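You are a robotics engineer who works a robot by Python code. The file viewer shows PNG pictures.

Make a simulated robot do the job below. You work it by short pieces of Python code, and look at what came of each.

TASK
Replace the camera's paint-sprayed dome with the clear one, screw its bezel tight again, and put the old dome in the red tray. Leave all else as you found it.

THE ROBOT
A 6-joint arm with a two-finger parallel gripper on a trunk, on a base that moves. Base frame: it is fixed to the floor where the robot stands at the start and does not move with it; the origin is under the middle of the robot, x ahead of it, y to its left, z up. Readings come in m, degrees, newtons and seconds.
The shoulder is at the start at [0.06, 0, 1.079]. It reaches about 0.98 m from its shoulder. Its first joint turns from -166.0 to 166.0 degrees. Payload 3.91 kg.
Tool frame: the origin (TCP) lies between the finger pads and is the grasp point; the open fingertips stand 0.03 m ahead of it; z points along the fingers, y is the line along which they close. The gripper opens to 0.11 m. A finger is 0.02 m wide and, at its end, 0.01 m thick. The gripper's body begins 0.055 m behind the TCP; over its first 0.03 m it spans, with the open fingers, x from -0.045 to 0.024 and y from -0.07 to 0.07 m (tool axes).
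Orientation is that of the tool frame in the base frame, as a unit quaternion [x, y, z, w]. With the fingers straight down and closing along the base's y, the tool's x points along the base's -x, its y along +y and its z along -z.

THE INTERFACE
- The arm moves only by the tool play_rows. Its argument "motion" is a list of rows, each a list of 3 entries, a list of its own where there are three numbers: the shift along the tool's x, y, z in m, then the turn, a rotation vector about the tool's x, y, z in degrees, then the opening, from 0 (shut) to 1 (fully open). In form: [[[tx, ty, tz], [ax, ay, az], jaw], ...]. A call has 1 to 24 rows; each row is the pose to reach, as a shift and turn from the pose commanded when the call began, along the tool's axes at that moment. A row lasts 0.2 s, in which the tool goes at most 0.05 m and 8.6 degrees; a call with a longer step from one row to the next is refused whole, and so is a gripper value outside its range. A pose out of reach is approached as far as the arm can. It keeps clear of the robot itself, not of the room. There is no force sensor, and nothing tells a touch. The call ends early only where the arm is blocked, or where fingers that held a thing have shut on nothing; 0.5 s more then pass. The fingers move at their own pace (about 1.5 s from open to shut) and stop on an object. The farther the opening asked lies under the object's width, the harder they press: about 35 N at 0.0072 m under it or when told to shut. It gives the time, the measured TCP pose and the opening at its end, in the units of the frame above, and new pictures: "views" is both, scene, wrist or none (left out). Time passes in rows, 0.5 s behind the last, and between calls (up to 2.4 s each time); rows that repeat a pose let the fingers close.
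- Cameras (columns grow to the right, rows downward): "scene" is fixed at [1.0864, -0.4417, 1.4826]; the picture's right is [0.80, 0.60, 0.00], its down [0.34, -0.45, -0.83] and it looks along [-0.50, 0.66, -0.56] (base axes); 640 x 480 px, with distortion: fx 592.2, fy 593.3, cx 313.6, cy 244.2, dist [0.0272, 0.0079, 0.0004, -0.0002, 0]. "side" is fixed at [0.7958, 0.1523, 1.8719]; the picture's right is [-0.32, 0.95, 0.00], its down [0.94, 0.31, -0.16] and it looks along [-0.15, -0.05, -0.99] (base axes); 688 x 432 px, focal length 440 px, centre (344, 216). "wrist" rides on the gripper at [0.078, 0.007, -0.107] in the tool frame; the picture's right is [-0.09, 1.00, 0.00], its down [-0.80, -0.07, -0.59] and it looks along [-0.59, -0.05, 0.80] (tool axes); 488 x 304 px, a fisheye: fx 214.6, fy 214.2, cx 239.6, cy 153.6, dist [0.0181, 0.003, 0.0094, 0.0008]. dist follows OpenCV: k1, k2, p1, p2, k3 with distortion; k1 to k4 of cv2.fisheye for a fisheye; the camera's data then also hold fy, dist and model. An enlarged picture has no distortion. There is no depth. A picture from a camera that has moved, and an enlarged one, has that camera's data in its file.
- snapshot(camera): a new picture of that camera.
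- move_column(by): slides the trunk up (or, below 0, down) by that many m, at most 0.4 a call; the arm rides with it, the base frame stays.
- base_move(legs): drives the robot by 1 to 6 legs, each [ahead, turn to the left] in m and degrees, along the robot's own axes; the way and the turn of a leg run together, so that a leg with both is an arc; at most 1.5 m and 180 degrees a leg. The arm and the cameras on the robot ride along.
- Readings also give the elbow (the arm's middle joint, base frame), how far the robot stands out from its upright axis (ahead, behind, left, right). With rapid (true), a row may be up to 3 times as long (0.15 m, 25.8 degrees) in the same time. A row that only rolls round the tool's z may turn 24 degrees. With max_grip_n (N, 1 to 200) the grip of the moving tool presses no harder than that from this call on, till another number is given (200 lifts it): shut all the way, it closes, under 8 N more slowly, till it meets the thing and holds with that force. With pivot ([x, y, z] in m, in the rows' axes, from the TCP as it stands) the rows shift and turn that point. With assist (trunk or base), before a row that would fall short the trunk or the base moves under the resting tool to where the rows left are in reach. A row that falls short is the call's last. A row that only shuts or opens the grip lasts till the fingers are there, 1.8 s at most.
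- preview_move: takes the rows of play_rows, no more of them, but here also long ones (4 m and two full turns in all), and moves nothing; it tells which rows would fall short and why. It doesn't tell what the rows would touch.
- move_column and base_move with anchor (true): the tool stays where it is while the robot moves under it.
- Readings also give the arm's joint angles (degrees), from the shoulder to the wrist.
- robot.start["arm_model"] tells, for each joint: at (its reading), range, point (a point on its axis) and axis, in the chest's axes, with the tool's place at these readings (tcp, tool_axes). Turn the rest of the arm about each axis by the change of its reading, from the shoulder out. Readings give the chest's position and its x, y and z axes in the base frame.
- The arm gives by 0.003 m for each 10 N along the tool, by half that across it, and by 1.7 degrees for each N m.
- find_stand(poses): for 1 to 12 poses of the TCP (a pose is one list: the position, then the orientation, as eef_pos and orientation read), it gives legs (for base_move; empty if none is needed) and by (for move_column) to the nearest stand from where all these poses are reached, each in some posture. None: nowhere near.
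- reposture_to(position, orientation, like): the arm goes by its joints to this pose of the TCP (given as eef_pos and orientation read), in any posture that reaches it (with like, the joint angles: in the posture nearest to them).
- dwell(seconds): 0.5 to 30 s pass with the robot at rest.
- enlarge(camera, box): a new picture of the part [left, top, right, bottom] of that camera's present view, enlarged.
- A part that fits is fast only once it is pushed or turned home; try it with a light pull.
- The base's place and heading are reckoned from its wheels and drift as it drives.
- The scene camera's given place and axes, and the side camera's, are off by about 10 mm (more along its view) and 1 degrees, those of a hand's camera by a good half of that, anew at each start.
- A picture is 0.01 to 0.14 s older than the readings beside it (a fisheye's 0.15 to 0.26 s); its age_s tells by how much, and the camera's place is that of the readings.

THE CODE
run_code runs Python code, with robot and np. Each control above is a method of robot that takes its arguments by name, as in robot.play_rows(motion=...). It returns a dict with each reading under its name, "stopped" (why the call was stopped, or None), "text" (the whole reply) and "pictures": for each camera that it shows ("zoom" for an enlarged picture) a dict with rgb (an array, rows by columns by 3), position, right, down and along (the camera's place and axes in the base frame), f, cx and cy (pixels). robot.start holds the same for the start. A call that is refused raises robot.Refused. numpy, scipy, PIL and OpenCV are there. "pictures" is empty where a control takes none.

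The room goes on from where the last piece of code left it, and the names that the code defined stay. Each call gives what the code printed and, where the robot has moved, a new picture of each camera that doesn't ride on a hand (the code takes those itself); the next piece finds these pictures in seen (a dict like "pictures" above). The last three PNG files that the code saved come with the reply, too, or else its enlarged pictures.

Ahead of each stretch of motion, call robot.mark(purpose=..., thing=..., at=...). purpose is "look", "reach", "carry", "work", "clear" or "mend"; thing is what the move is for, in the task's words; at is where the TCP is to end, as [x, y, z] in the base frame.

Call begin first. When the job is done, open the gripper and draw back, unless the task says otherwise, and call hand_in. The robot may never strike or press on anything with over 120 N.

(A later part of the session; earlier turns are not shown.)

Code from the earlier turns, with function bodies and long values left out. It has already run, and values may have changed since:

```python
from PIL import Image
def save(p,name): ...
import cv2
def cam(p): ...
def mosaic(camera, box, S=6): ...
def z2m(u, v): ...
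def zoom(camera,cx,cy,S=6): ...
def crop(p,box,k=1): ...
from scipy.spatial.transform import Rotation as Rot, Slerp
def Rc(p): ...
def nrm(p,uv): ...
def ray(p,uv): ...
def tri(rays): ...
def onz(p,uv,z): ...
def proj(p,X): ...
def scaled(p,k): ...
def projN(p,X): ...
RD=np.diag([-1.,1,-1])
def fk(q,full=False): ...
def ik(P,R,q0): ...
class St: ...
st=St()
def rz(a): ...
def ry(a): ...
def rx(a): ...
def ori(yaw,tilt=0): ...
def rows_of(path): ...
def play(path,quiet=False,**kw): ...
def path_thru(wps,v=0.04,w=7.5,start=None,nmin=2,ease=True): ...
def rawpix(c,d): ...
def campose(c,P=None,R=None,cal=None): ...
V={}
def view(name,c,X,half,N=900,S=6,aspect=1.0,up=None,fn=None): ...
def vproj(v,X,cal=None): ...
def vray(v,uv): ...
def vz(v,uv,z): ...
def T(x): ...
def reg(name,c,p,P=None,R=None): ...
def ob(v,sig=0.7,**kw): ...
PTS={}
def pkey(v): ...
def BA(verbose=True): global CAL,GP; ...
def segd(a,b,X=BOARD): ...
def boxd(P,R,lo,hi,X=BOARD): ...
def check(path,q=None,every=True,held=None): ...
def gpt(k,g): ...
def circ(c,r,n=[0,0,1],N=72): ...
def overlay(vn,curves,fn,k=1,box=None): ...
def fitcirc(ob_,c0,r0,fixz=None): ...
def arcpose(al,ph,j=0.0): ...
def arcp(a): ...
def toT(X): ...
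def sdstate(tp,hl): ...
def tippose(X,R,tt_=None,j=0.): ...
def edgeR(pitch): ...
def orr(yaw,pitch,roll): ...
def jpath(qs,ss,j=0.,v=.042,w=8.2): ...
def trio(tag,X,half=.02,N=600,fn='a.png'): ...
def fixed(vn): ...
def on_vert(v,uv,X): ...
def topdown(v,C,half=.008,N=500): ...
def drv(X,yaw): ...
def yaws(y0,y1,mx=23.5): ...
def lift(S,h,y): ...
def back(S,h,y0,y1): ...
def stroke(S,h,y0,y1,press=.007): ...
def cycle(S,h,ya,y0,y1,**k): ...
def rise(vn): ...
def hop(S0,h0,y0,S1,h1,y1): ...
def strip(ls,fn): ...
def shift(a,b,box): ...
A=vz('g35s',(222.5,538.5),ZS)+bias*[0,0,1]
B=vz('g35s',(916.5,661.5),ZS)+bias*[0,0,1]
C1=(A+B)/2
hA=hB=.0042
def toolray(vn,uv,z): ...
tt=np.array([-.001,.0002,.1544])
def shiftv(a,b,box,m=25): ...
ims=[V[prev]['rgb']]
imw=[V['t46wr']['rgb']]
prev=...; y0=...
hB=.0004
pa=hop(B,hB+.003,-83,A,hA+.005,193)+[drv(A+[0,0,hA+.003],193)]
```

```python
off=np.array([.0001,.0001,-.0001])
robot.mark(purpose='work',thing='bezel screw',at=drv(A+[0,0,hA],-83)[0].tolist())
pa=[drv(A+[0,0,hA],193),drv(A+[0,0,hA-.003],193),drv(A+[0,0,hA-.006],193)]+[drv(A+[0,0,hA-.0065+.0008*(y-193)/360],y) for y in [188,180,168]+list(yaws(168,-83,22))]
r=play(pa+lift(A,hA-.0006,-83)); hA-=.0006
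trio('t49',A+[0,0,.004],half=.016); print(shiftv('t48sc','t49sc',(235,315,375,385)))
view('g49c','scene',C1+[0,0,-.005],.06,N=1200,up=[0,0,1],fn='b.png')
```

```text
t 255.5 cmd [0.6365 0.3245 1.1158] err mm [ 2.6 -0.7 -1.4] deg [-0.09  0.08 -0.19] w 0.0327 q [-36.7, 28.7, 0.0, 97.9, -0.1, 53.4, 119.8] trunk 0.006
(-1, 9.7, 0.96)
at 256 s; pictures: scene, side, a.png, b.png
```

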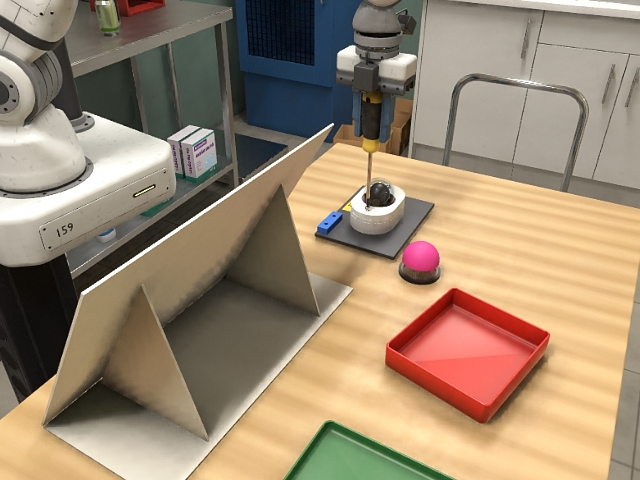

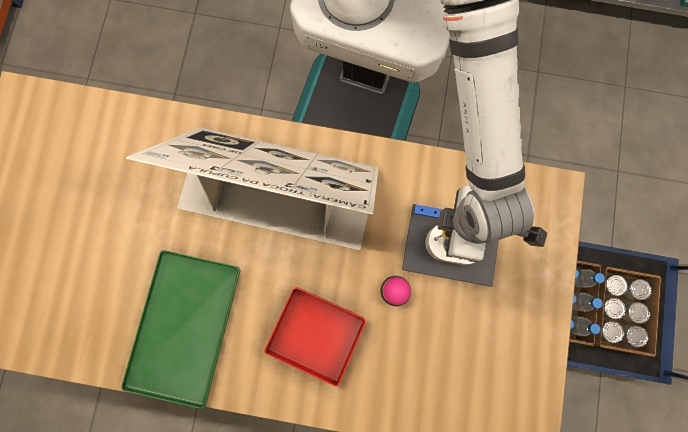

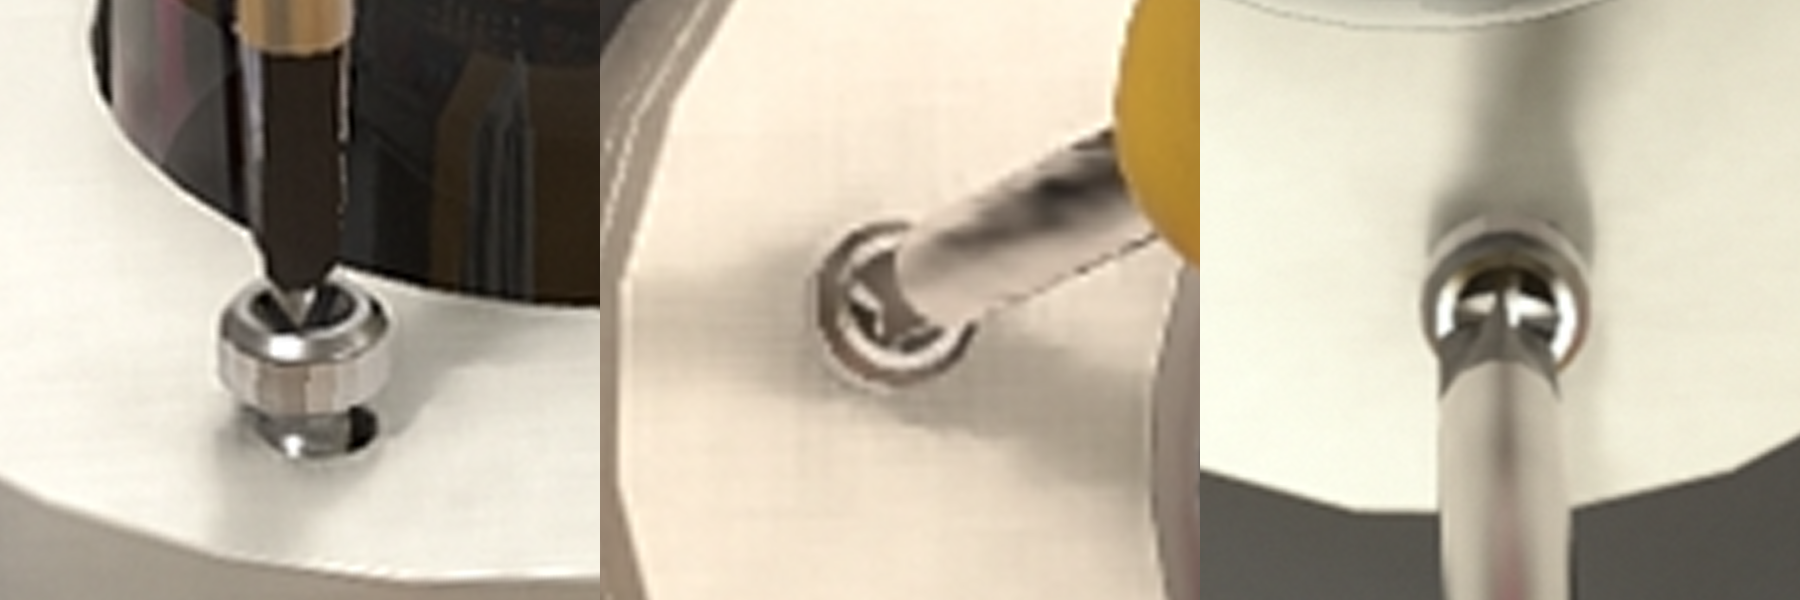

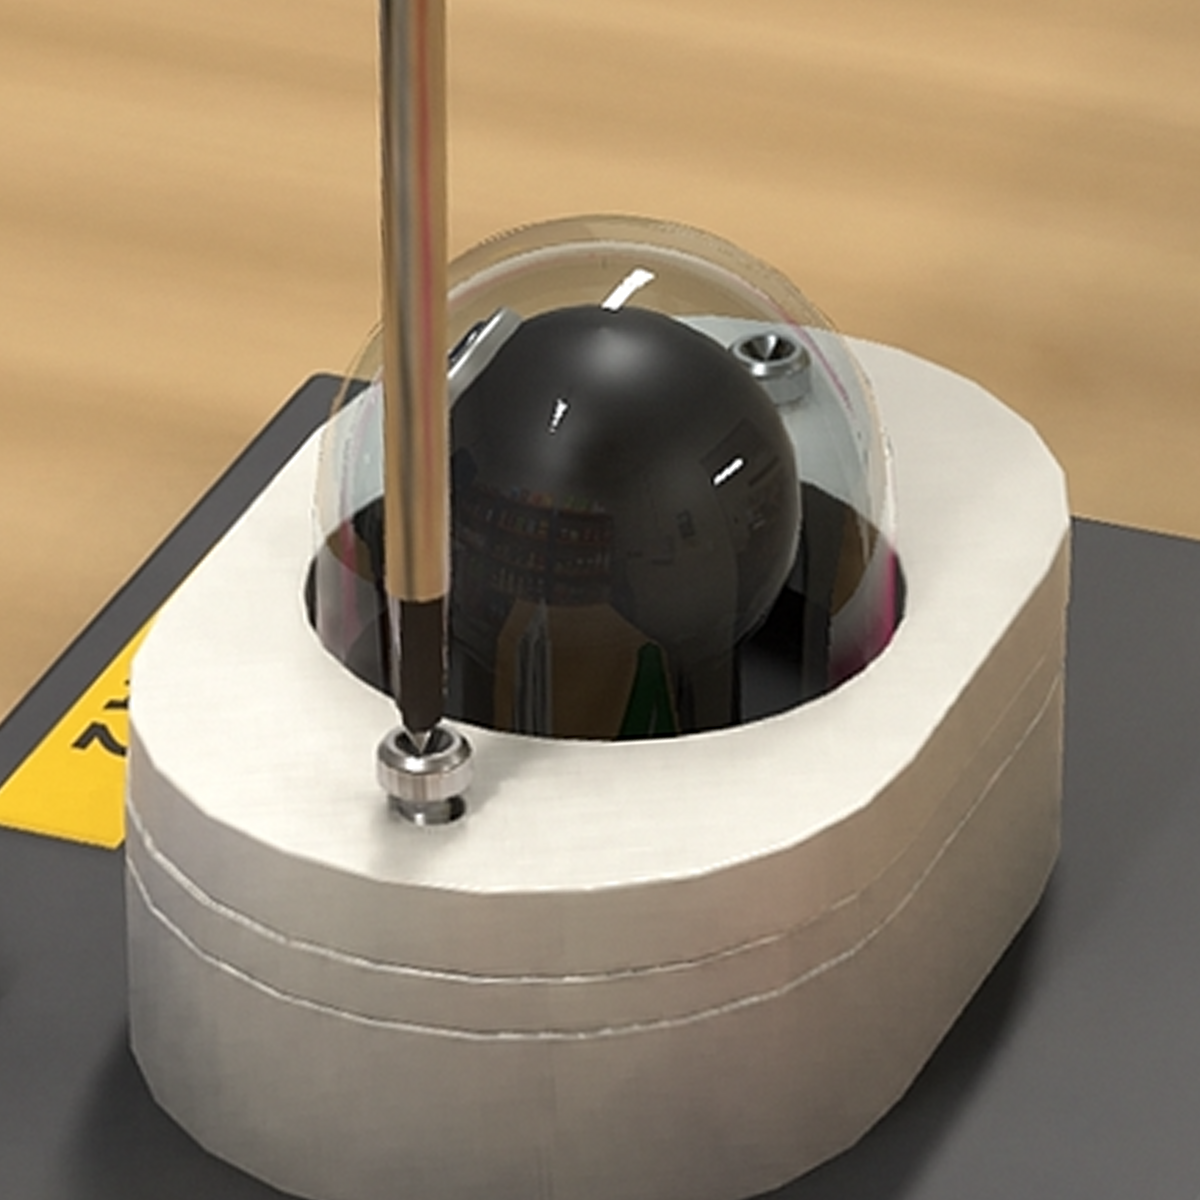

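```python
def lift(S,h,y): return [drv(S+[0,0,h-.0005],y),drv(S+[0,0,h+.0038],y)]
def back(S,h,y0,y1): return [drv(S+[0,0,h+.0038],y) for y in yaws(y0,y1)]
prev='t49sc'; y0=325; ims=[V[prev]['rgb']]; imw=[V['t49wr']['rgb']]
for k in range(5):
    r=cycle(A,hA,-83,190,-83); hA-=.0006
    n='t50_%d'%k; ims.append(view(n,'scene',A+[0,0,.004],.016,N=600,up=[0,0,1])['rgb']); imw.append(view('x','wrist',A+[0,0,.004],.016,N=600)['rgb'])
    s_=shiftv(prev,n,(235,y0,375,y0+60)); print(k,r['t'],r['joint angles'][6],hA,s_); prev=n; y0+=int(round(s_[1]))
    if abs(s_[1]-9.7)>2.5: break
strip([ims,imw],'a.png'); print('to original seat',shiftv(prev,'t15sc',(235,385,375,440)))
Image.fromarray(np.hstack([V[prev]['rgb'],V['t15sc']['rgb'],V['t18sc']['rgb']])).save('b.png')
```

```text
0 262.3 119.3 0.003 (0, 9.6, 0.96)
1 268.9 119.8 0.0024000000000000002 (0, 9.7, 0.94)
2 275.7 119.3 0.0018000000000000004 (0, 10.1, 0.96)
3 282.4 119.4 0.0012000000000000005 (0, 9.8, 0.98)
4 289.2 119.5 0.0006000000000000006 (0, 9.6, 0.96)
to original seat (-2, 9.3, 0.96)
at 289 s; pictures: scene, side, a.png, b.png
```

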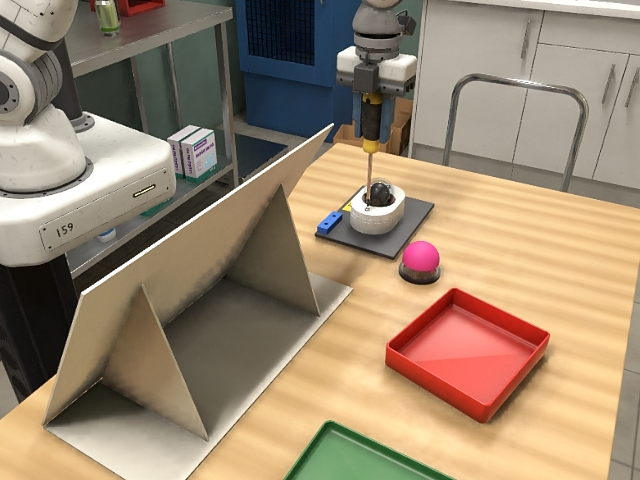

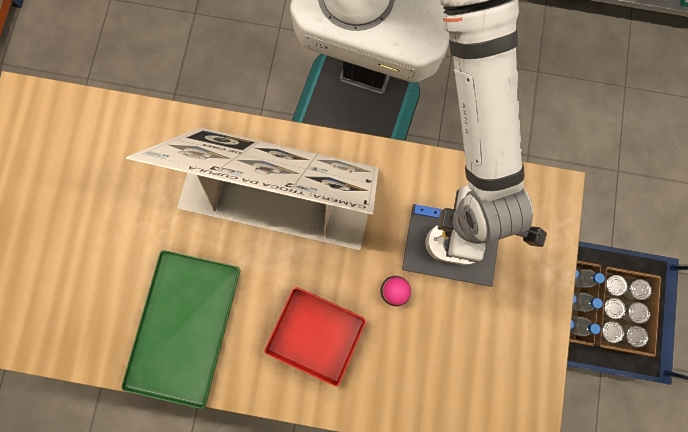

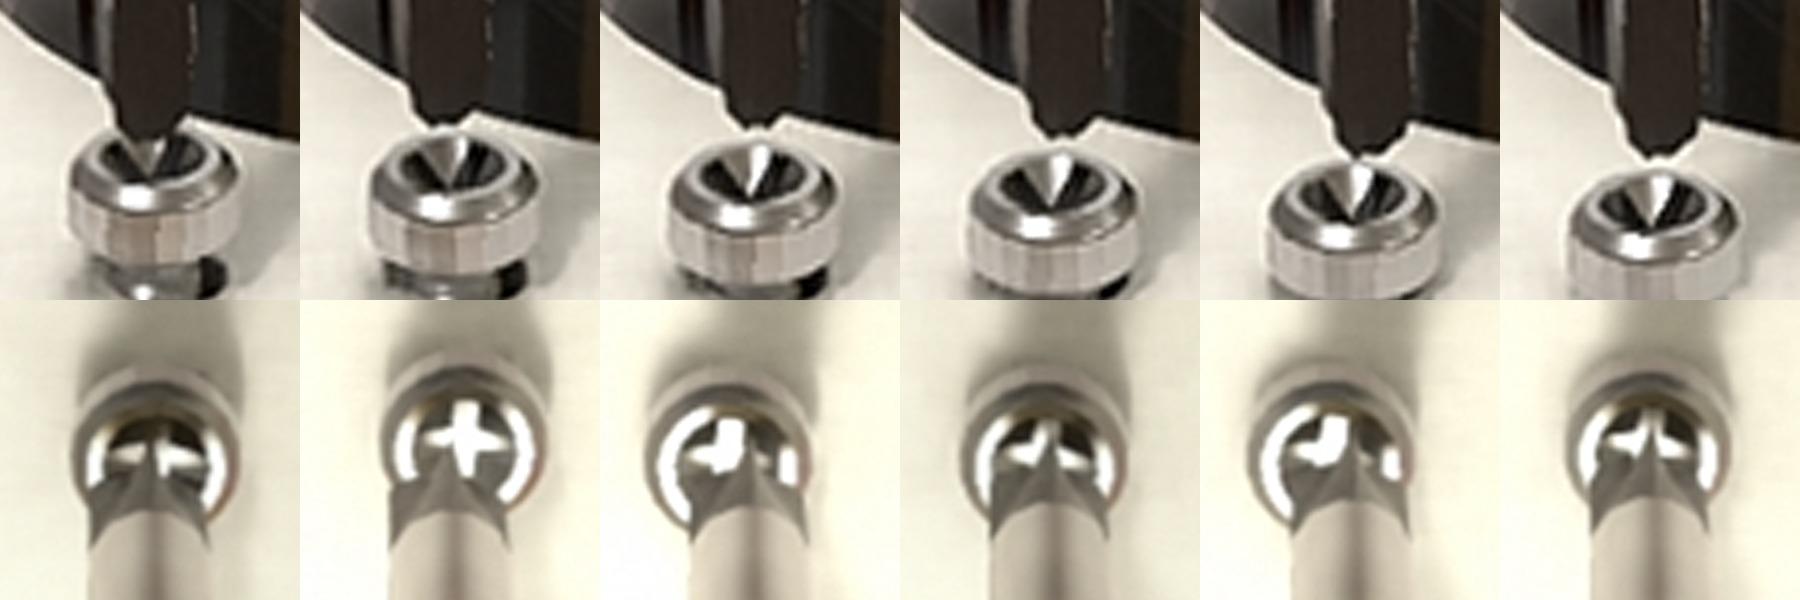

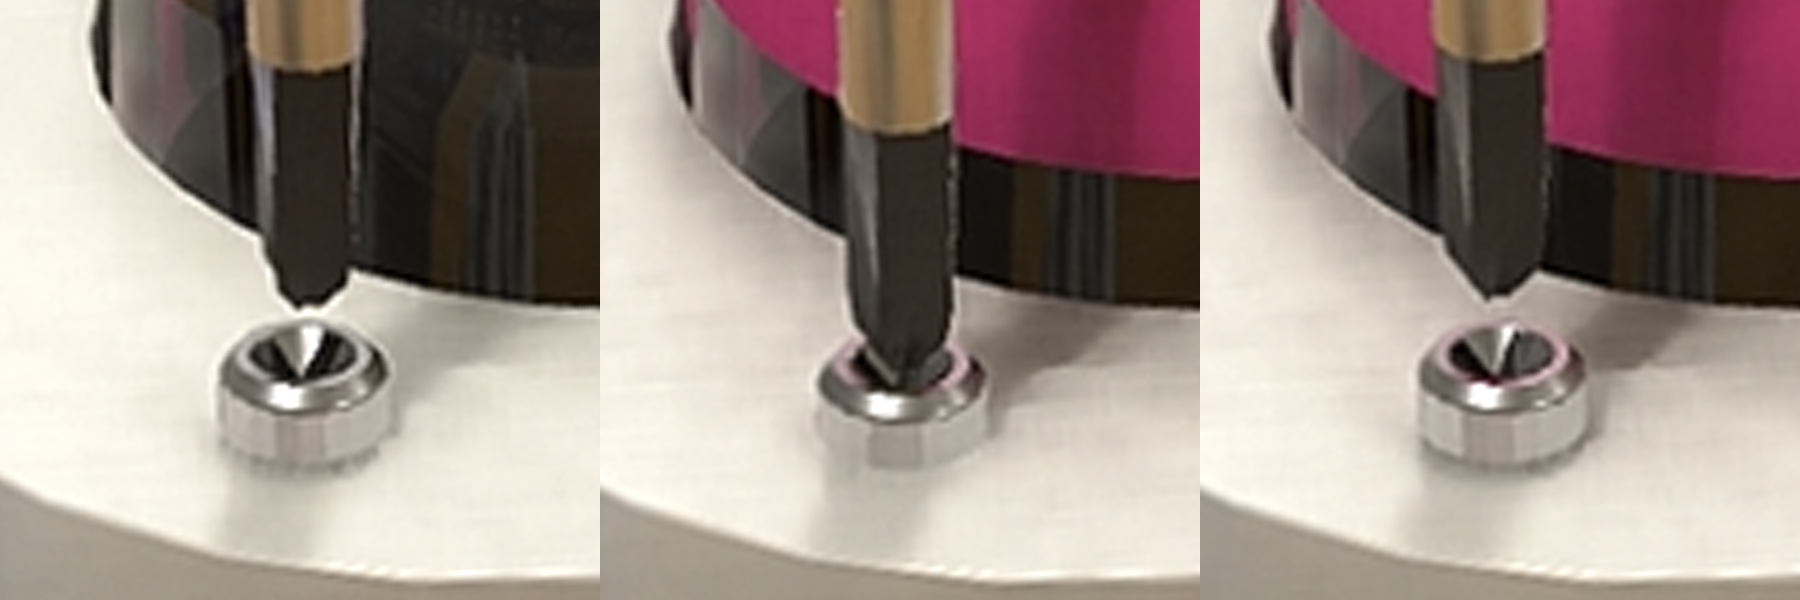

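```python
hA=.00057; PR=.0085
r=play(back(A,hA,-83,189)+stroke(A,hA,189,-15,press=PR)); print(fk(st.q)[0]-st.P)
LOG=[]
def probe(S,tag):
    v=view(tag,'scene',S+[0,0,.004],.016,N=600,up=[0,0,1]); view(tag+'w','wrist',T([.012,0,-.038]),.012,N=400,S=4); view(tag+'t','wrist',S+[0,0,.004],.016,N=600)
    view(tag+'p','scene',PTS['h1'],.016,N=400,up=[0,0,1])
    P,R=fk(st.q); lag=np.degrees(Rot.from_matrix(R@st.R.T).as_rotvec())[2]; lag2=np.degrees(Rot.from_matrix(Rot.from_quat(st.r['orientation']).as_matrix()@st.R.T).as_rotvec())[2]
    LOG.append(tag)
    print(tag,'lag',round(lag,2),round(lag2,2),'dz',round((P-st.P)[2]*1e3,1),'w',st.r['width'],'inhand',shiftv(LOG[0]+'w',tag+'w',(120,110,330,290),40),'plate',shiftv(LOG[0]+'p',tag+'p',(100,120,300,280)),'head',shiftv(LOG[0],tag,(275,390,365,425),20))
def showlog(tags,fn='a.png'):
    Image.fromarray(np.vstack([np.hstack([V[t]['rgb'][200:500,170:430] for t in tags]),np.hstack([V[t+'t']['rgb'][150:400,170:430] for t in tags])])).save(fn)
probe(A,'a-15'); print(shiftv('a-15','t15sc',(235,392,375,445)))
def step(S,y,h=0): return play([drv(S+[0,0,h-PR],y)],quiet=True)
for y in (-30,-45):
    step(A,y); probe(A,'a%d'%y)
showlog(LOG)
```

```text
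t 292.3 cmd [0.6378 0.3238 1.1135] err mm [ 2.1 -0.  -1.4] deg [-0.24  0.1  -0.4 ] w 0.0327 q [-36.5, 29.0, 0.0, 97.8, 0.0, 53.3, -152.3] trunk 0.006
t 295.0 cmd [0.6359 0.3236 1.1008] err mm [1.  0.8 5. ] deg [0.03 0.23 0.3 ] w 0.0327 q [-36.7, 29.4, 0.0, 98.6, 0.1, 52.2, 51.0] trunk 0.006
[-0.0003  0.0013  0.0051]
a-15 lag 0.63 0.3 dz 5.1 w 0.0327 inhand (0, 0.0, 1.0) plate (0, 0.0, 1.0) head (0, 0.0, 1.0)
(-2, 3.1, 0.96)
a-30 lag 0.81 0.71 dz 5.4 w 0.0327 inhand (1, 0.2, 0.7) plate (0, 0.1, 1.0) head (0, 0.2, 0.99)
a-45 lag 1.11 0.95 dz 5.9 w 0.0327 inhand (1, 0.3, 0.68) plate (0, 0.1, 1.0) head (0, 0.2, 0.99)
at 296 s; pictures: scene, side, a.png
```

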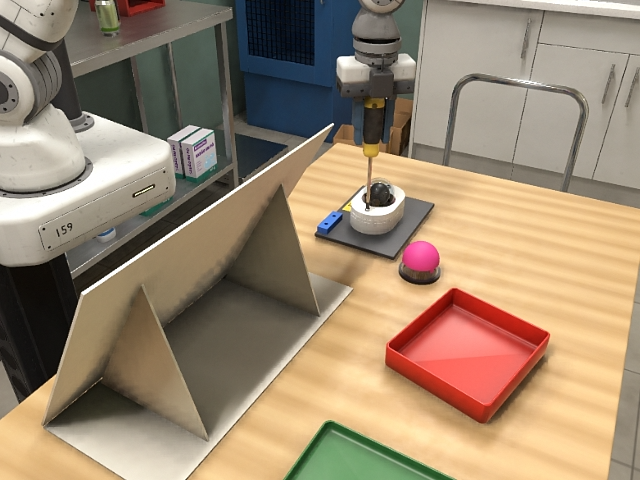

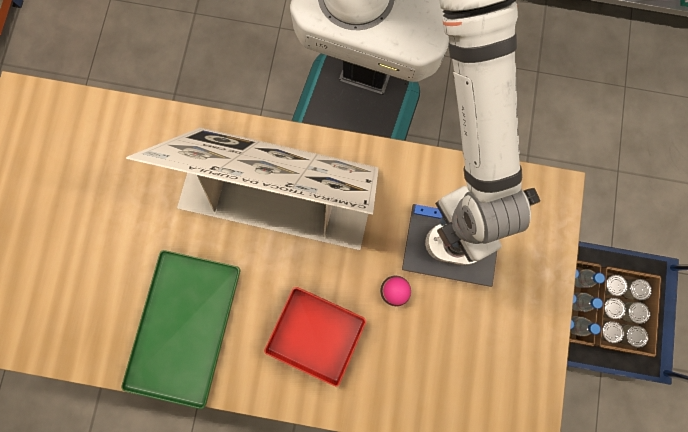

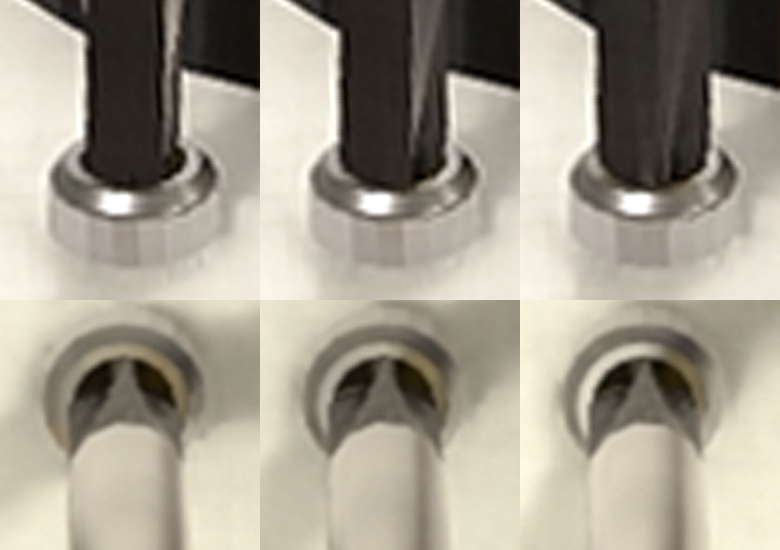

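```python
def facets(tags,rows=(425,452),fn='a.png'):
    out=[]
    for t in tags:
        g_=V[t]['rgb'].astype(float).mean(2)
        ang=np.radians(np.linspace(-60,60,1200)); cx_=CX.get(t,304); xs=cx_+85*np.sin(ang)
        ys=np.arange(-12,12)[:,None]+CY.get(t,395)+46*np.cos(ang)[None]
        p=cv2.remap(g_.astype(np.float32),np.broadcast_to(xs,ys.shape).astype(np.float32),ys.astype(np.float32),cv2.INTER_CUBIC).mean(0)
        p=(p-p.min())/(p.max()-p.min())*255; out.append(np.tile(p,(60,1))); out.append(np.zeros((4,1200)))
    Image.fromarray(np.vstack(out).astype(np.uint8)).save(fn)
CX={'t15sc':302,'t16sc':302}; CY={'t15sc':398,'t16sc':397,'t50_4':389}
facets(['t15sc','t16sc','t50_4','a-15','a-30','a-45'])
Image.fromarray(np.hstack([cv2.resize(V[t]['rgb'][130:490,190:420],None,fx=2,fy=2) for t in ['t16sc','a-15','a-30','a-45']])).save('b.png')
Image.fromarray(np.hstack([V[t+'w']['rgb'] for t in ['a-15','a-30','a-45']])).save('c.png')
print([(l[2]['t'],round(float(np.degrees(Rot.from_matrix(fk(l[2]['joint angles'])[1]@l[1].T).as_rotvec())[2]),2)) for l in st.log if 48<l[2]['t']<62 or l[2]['t']>270])
```

```text
[(48.4, -0.01), (50.3, 0.03), (52.8, -0.35), (56.3, -0.03), (60.0, -0.21), (272.3, -0.11), (275.7, 0.17), (279.0, -0.05), (282.4, -0.09), (285.8, -0.05), (289.2, -0.03), (292.3, -0.21), (295.0, 0.63), (295.7, 0.81), (296.3, 1.11)]
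at 296 s; pictures: a.png, b.png, c.png
```

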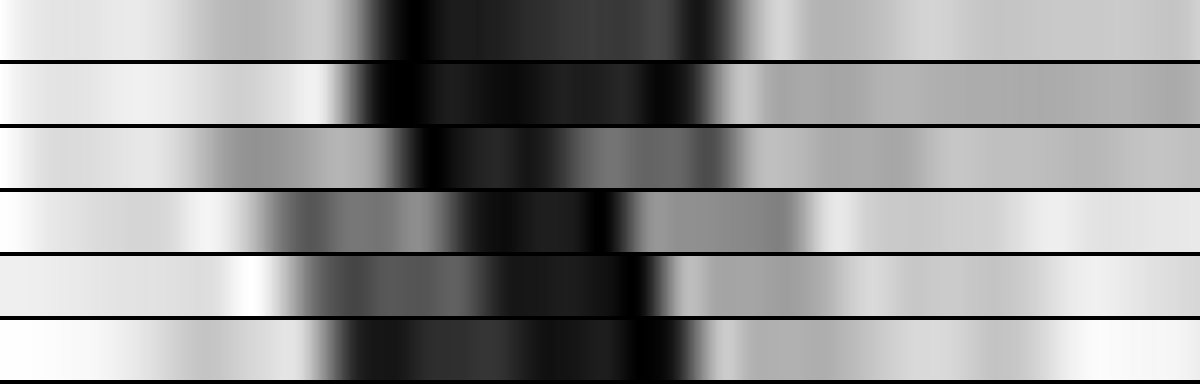

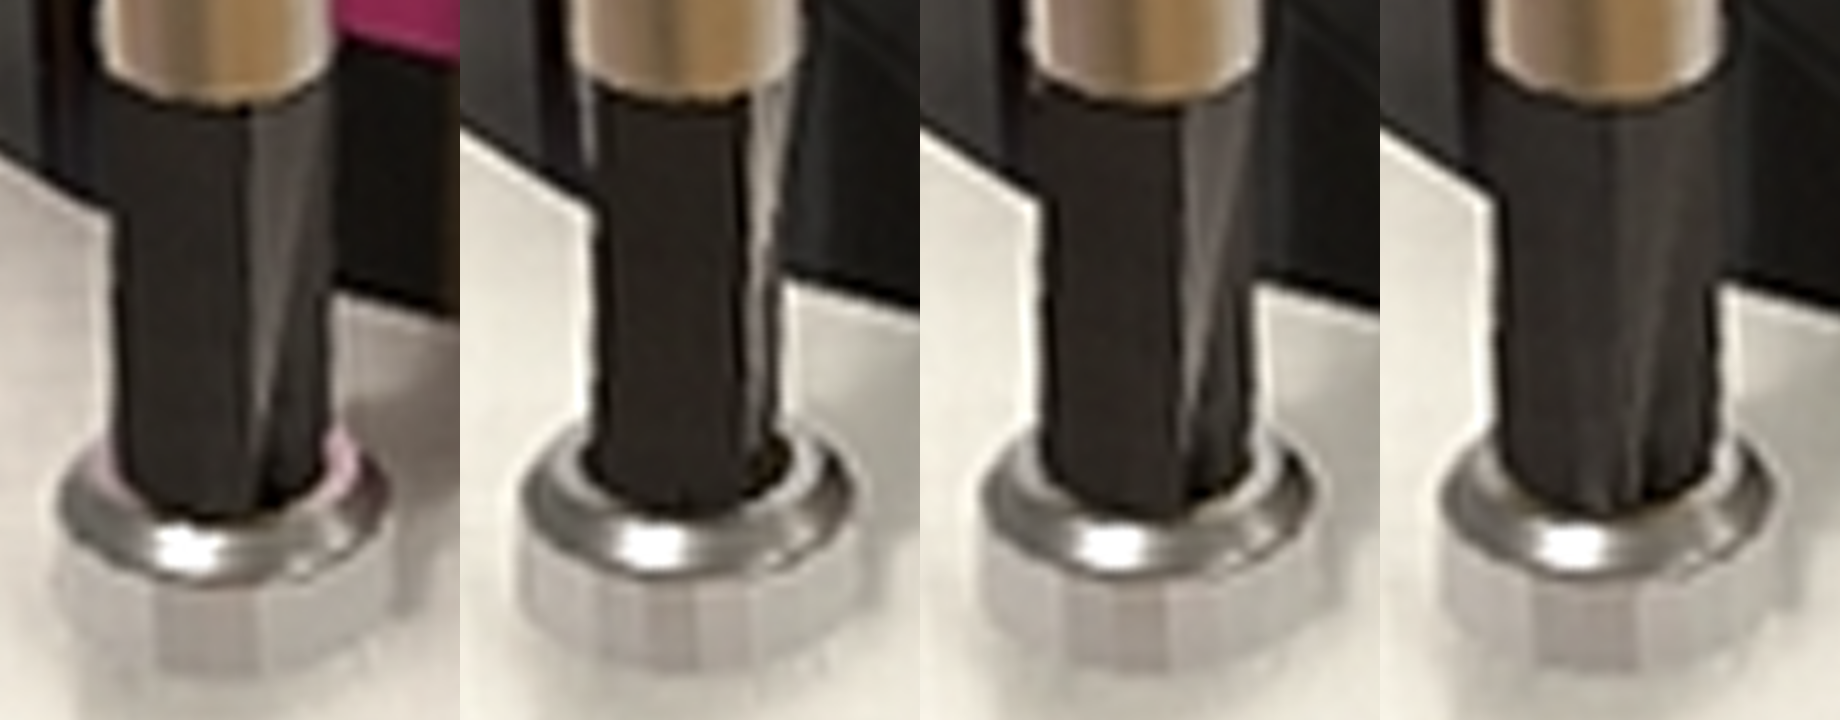

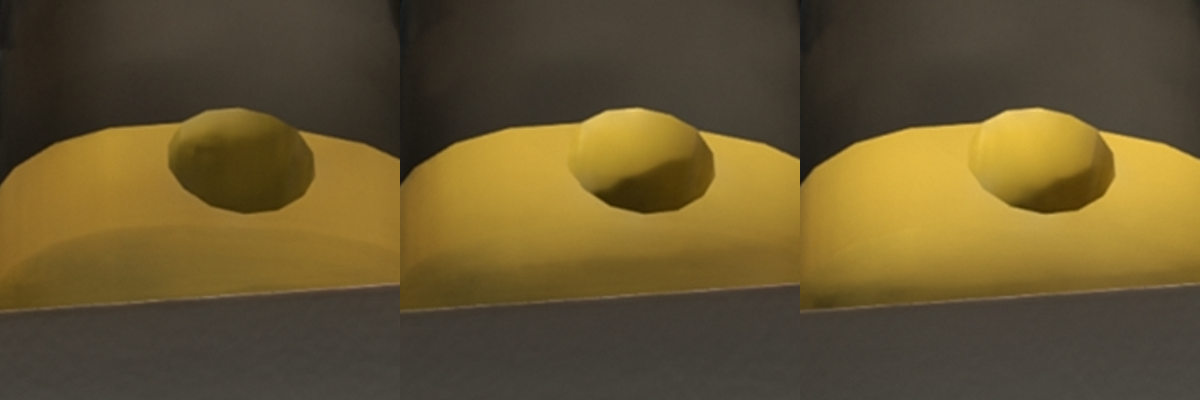

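```python
import inspect
robot.mark(purpose='work',thing='bezel screw',at=list(drv(A+[0,0,-PR],-60)[0]))
step(A,-60); probe(A,'a-60')
facets(['t15sc']+LOG,fn='b.png'); showlog(LOG[-3:])
print(CX,CY)
```

```text
a-60 lag 1.27 1.08 dz 5.5 w 0.0327 inhand (0, 0.5, 0.71) plate (0, 0.1, 1.0) head (0, 0.2, 0.99)
{'t15sc': 302, 't16sc': 302} {'t15sc': 398, 't16sc': 397, 't50_4': 389}
at 297 s; pictures: scene, side, b.png, a.png
```

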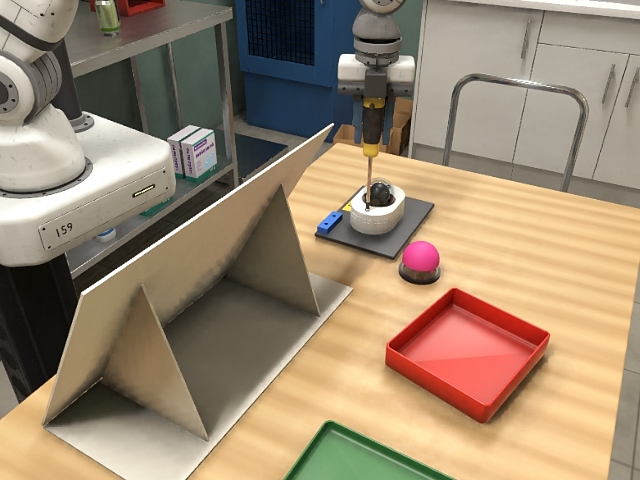

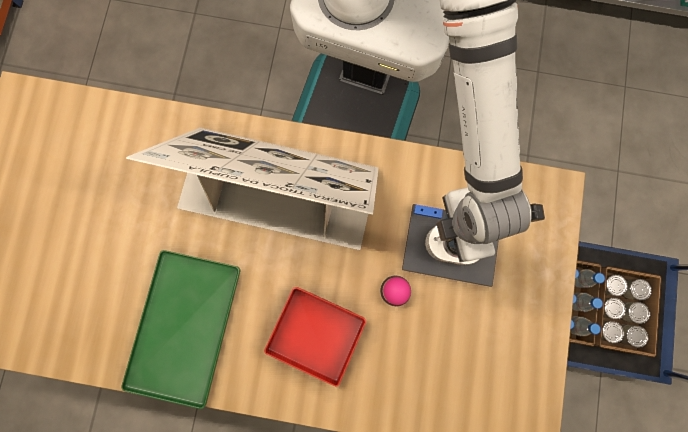

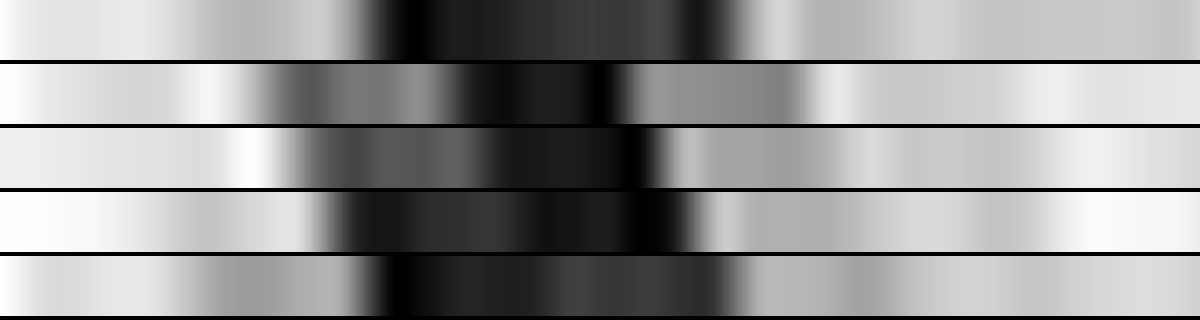

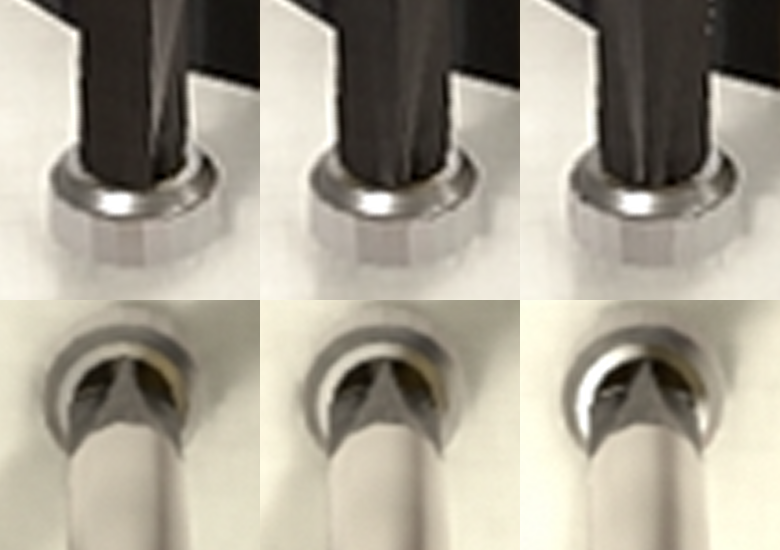

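```python
for t in LOG:
    print(t,shiftv('t15sc',t,(275,390,365,425),20),shiftv('t15sc',t,(225,405,385,470),20),shiftv('t15sc',t,(380,240,560,330),20))
Image.fromarray(np.hstack([V['t15sc']['rgb'],V['a-60']['rgb']])).save('a.png')
print([k for k in V])
```

```text
a-15 (1, -3.0, 0.97) (2, -3.3, 0.94) (16, -0.7, 0.97)
a-30 (1, -2.7, 0.97) (2, -3.2, 0.95) (16, -0.7, 0.97)
a-45 (2, -2.7, 0.97) (1, -3.2, 0.96) (16, -0.7, 0.97)
a-60 (2, -2.8, 0.96) (2, -3.1, 0.97) (18, -0.3, 0.98)
['c1', 'c2', 'c3', 'hs', 'hc', 'gs0', 'gc0', 'zw1', 'g1c', 'g1s', 'w1', 'f1a', 'f1b', 'w1b', 'm', 'w2', 'g2c', 'g2s', 'w3', 'g3s', 'g3c', 'w4', 'g4s', 'w5', 'g5s', 'g5c', 'w6', 'g6s', 'g6c', 'w7', 'g7s', 'g7c', 'w8', 'g8s', 'g9c', 'g9s', 'w9', 'g9s2', 'g9c2', 'w10', 'g10c', 'w11', 'g11c', 'g11s', 'w12', 'g12c', 'g12s', 'w13', 'g13c', 'g13s', 't14sc', 't14si', 't14wr', 'w14', 'g14c', 'wB', 't15sc', 't15si', 't15wr', 't16sc', 't16si', 't16wr', 't17sc', 't17si', 't17wr', 't18sc', 't18si', 't18wr', 't19sc', 't19si', 't19wr', 't20sc', 't20si', 't20wr', 't21sc', 't21si', 't21wr', 't22sc', 't22si', 't22wr', 't23sc', 't23si', 't23wr', 't24_0sc', 't24_0si', 't24_0wr', 't24_1sc', 't24_1si', 't24_1wr', 't25sc', 't25si', 't25wr', 'g25c', 't26sc', 't26si', 't26wr', 'x', 'g27c', 'w27', 'ref_s', 'ref_c', 'g28s', 'g29c', 'w29', 'w30a', 'g30c', 'w30', 'g31c', 'w31', 'g31d', 'g32c', 'w32', 'g32s', 'g33c', 'cd_s', 'cd_c', 'w34', 'g35s', 'g35s2', 'w35', 'g36c', 'w36', 'g36s', 'g37c', 'w37', 'w38', 'g38c', 'g39c', 'w39', 'g39s', 'g40c', 'w40', 'g41c', 'w41', 'g41s', 'w42', 'g42c', 'g42s', 'g42t', 'w43', 't44sc', 't44si', 't44wr', 'w44', 't45sc', 't45si', 't45wr', 't46sc', 't46si', 't46wr', 't47_0', 't47_1', 't47_2', 't47_3', 't47_4', 't48sc', 't48si', 't48wr', 't49sc', 't49si', 't49wr', 'g49c', 't50_0', 't50_1', 't50_2',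 't50_3', 't50_4', 'a-15', 'a-15w', 'a-15t', 'a-15p', 'a-30', 'a-30w', 'a-30t', 'a-30p', 'a-45', 'a-45w', 'a-45t', 'a-45p', 'a-60', 'a-60w', 'a-60t', 'a-60p']
at 297 s; pictures: a.png
```

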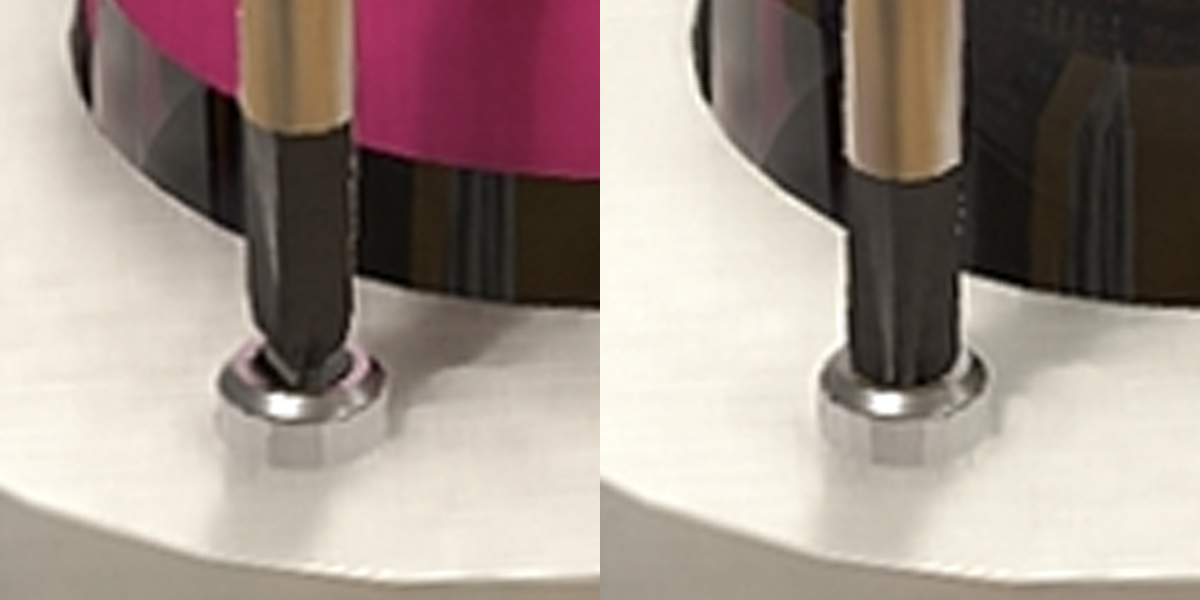

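```python
def yawof(R):
    M=R@RD.T; return np.degrees(np.arctan2(M[1,0],M[0,0]))
for P,R,r in st.log:
    tip=P+R@tt+off
    if R[2,2]<-.99 and r['width']>.03 and r['width']<.035 and min(np.linalg.norm(tip[:2]-A[:2]),np.linalg.norm(tip[:2]-B[:2]))<.004:
        Pf,Rf=fk(np.array(r['joint angles']))
        lag=np.degrees(Rot.from_matrix(Rf@R.T).as_rotvec())[2]; lag2=np.degrees(Rot.from_matrix(Rot.from_quat(r['orientation']).as_matrix()@R.T).as_rotvec())[2]
        print(r['t'],'A' if np.linalg.norm(tip[:2]-A[:2])<.01 else 'B','yaw',round(yawof(R),1),'h',round((tip[2]-A[2])*1e3,1),'act',round((tip[2]+(Pf-P)[2]-A[2])*1e3,1),'lag',round(lag,2),round(lag2,2))
```

```text
46.4 A yaw -120.0 h 11.7 act 10.3 lag -0.01 -0.1
48.4 A yaw -71.0 h -1.4 act -0.8 lag -0.01 -0.04
50.3 A yaw -31.0 h -6.9 act -3.8 lag 0.03 -0.1
52.8 A yaw -161.0 h -6.3 act -3.1 lag -0.35 -0.47
56.3 A yaw -71.0 h 3.7 act 3.3 lag -0.03 -0.2
60.0 A yaw -161.0 h 4.3 act 4.6 lag -0.21 -0.47
63.5 A yaw -77.0 h -4.7 act -2.5 lag -0.01 -0.09
66.9 A yaw -161.0 h 4.9 act 5.4 lag -0.35 -0.36
70.1 A yaw -77.0 h -4.1 act -1.9 lag 0.09 -0.09
73.4 A yaw -161.0 h 5.5 act 6.1 lag -0.25 -0.36
76.7 A yaw -77.0 h -3.5 act -1.8 lag -0.07 -0.25
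80.2 A yaw -161.0 h 6.1 act 6.7 lag -0.05 -0.11
83.5 A yaw -77.0 h -2.9 act -1.4 lag 0.04 -0.09
86.9 A yaw -161.0 h 6.7 act 7.3 lag -0.01 -0.13
90.2 A yaw -77.0 h -2.3 act 0.3 lag 0.05 -0.09
93.6 A yaw -161.0 h 7.3 act 8.2 lag -0.25 -0.36
96.9 A yaw -77.0 h -1.7 act 0.4 lag 0.15 -0.09
100.3 A yaw -161.0 h 7.9 act 7.6 lag -0.25 -0.47
103.4 B yaw -71.0 h 4.2 act 4.3 lag 0.08 -0.04
107.6 B yaw -161.0 h 3.9 act 3.9 lag -0.22 -0.24
111.0 B yaw -77.0 h -5.1 act -3.3 lag -0.03 -0.18
114.3 B yaw -161.0 h 4.5 act 4.3 lag 0.04 -0.11
117.6 B yaw -77.0 h -4.5 act -3.1 lag 0.13 -0.09
120.9 B yaw -161.0 h 5.1 act 6.4 lag 0.14 0.0
124.4 B yaw -77.0 h -3.9 act -2.2 lag -0.07 -0.25
127.8 B yaw -161.0 h 5.7 act 5.6 lag 0.09 0.0
131.2 B yaw -77.0 h -3.3 act -1.2 lag 0.03 -0.09
134.6 B yaw -161.0 h 6.3 act 5.6 lag -0.16 -0.36
137.8 B yaw -77.0 h -2.7 act -1.5 lag 0.04 -0.09
141.2 B yaw -161.0 h 6.9 act 7.0 lag -0.01 0.0
144.6 B yaw -77.0 h -2.1 act -0.0 lag 0.09 0.07
148.1 B yaw -161.0 h 7.5 act 8.3 lag -0.16 -0.24
151.4 B yaw -77.0 h -1.5 act -0.4 lag 0.04 -0.09
154.6 B yaw -161.0 h 8.1 act 8.2 lag -0.17 -0.36
208.7 B yaw -165.0 h 9.3 act 9.6 lag -0.17 -0.3
209.7 B yaw -167.0 h 3.9 act 3.8 lag -0.17 -0.26
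214.1 B yaw -83.0 h 6.6 act 6.9 lag 0.18 -0.03
217.4 B yaw -169.0 h -2.4 act 0.3 lag 0.04 -0.22
220.7 B yaw -83.0 h 6.0 act 5.5 lag -0.22 -0.35
224.0 B yaw -169.0 h -3.0 act 0.4 lag -0.06 -0.22
227.3 B yaw -83.0 h 5.4 act 6.2 lag 0.19 -0.03
230.7 B yaw -169.0 h -3.6 act -0.0 lag -0.01 -0.09
234.1 B yaw -83.0 h 4.8 act 4.6 lag 0.24 0.13
237.4 B yaw -169.0 h -4.2 act -1.6 lag -0.11 -0.22
240.9 B yaw -83.0 h 4.2 act 5.3 lag -0.12 -0.27
244.3 B yaw -169.0 h -4.8 act -1.2 lag -0.21 -0.22
247.7 B yaw -83.0 h 3.6 act 2.8 lag 0.09 -0.03
251.0 A yaw -167.0 h 7.1 act 7.3 lag -0.27 -0.26
255.5 A yaw -83.0 h 6.6 act 7.3 lag -0.05 -0.19
258.9 A yaw -170.0 h -2.4 act 0.8 lag -0.15 -0.36
262.3 A yaw -83.0 h 6.8 act 6.4 lag 0.11 -0.03
265.6 A yaw -170.0 h -3.0 act -0.7 lag -0.11 -0.24
268.9 A yaw -83.0 h 6.2 act 7.1 lag -0.11 -0.35
272.3 A yaw -170.0 h -3.6 act -0.4 lag -0.11 -0.24
275.7 A yaw -83.0 h 5.6 act 6.1 lag 0.17 -0.03
279.0 A yaw -170.0 h -4.2 act -1.8 lag -0.05 -0.13
282.4 A yaw -83.0 h 5.0 act 4.8 lag -0.09 -0.19
285.8 A yaw -170.0 h -4.8 act -2.2 lag -0.05 -0.24
289.2 A yaw -83.0 h 4.4 act 4.2 lag -0.03 -0.03
292.3 A yaw -171.0 h 4.4 act 5.0 lag -0.21 -0.4
295.0 A yaw -15.0 h -8.4 act -3.3 lag 0.63 0.3
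295.7 A yaw -30.0 h -8.5 act -3.1 lag 0.81 0.71
296.3 A yaw -45.0 h -8.5 act -2.6 lag 1.11 0.95
297.0 A yaw -60.0 h -8.5 act -3.0 lag 1.27 1.08
at 297 s; pictures: none, as the robot has not moved
```

```python
robot.mark(purpose='clear',thing='bezel screw',at=list(drv(A+[0,0,.0038],-60)[0]))
play(lift(A,0,-60))
probe(A,'aup'); trio('t51',A+[0,0,.002],.012,fn='c.png')
facets(['t15sc']+LOG,fn='b.png')
print(shiftv('t15sc','aup',(275,390,365,425),20))
Image.fromarray(np.vstack([np.hstack([V['t15sc']['rgb'],V['aup']['rgb']]),np.hstack([V['t15wr']['rgb'],V['aupt']['rgb']])])).save('a.png')
```

```text
t 298.1 cmd [0.6362 0.3243 1.113 ] err mm [ 2.5  0.6 -3.7] deg [-0.11  0.73  0.16] w 0.0327 q [-36.6, 29.4, 0.0, 98.0, 0.6, 53.1, 95.8] trunk 0.006
aup lag 0.43 0.16 dz -3.7 w 0.0327 inhand (-1, 0.5, 0.86) plate (-15, -25.0, 0.85) head (-20, -12.0, 0.08)
(-20, -12.9, 0.29)
at 298 s; pictures: scene, side, c.png, b.png, a.png
```

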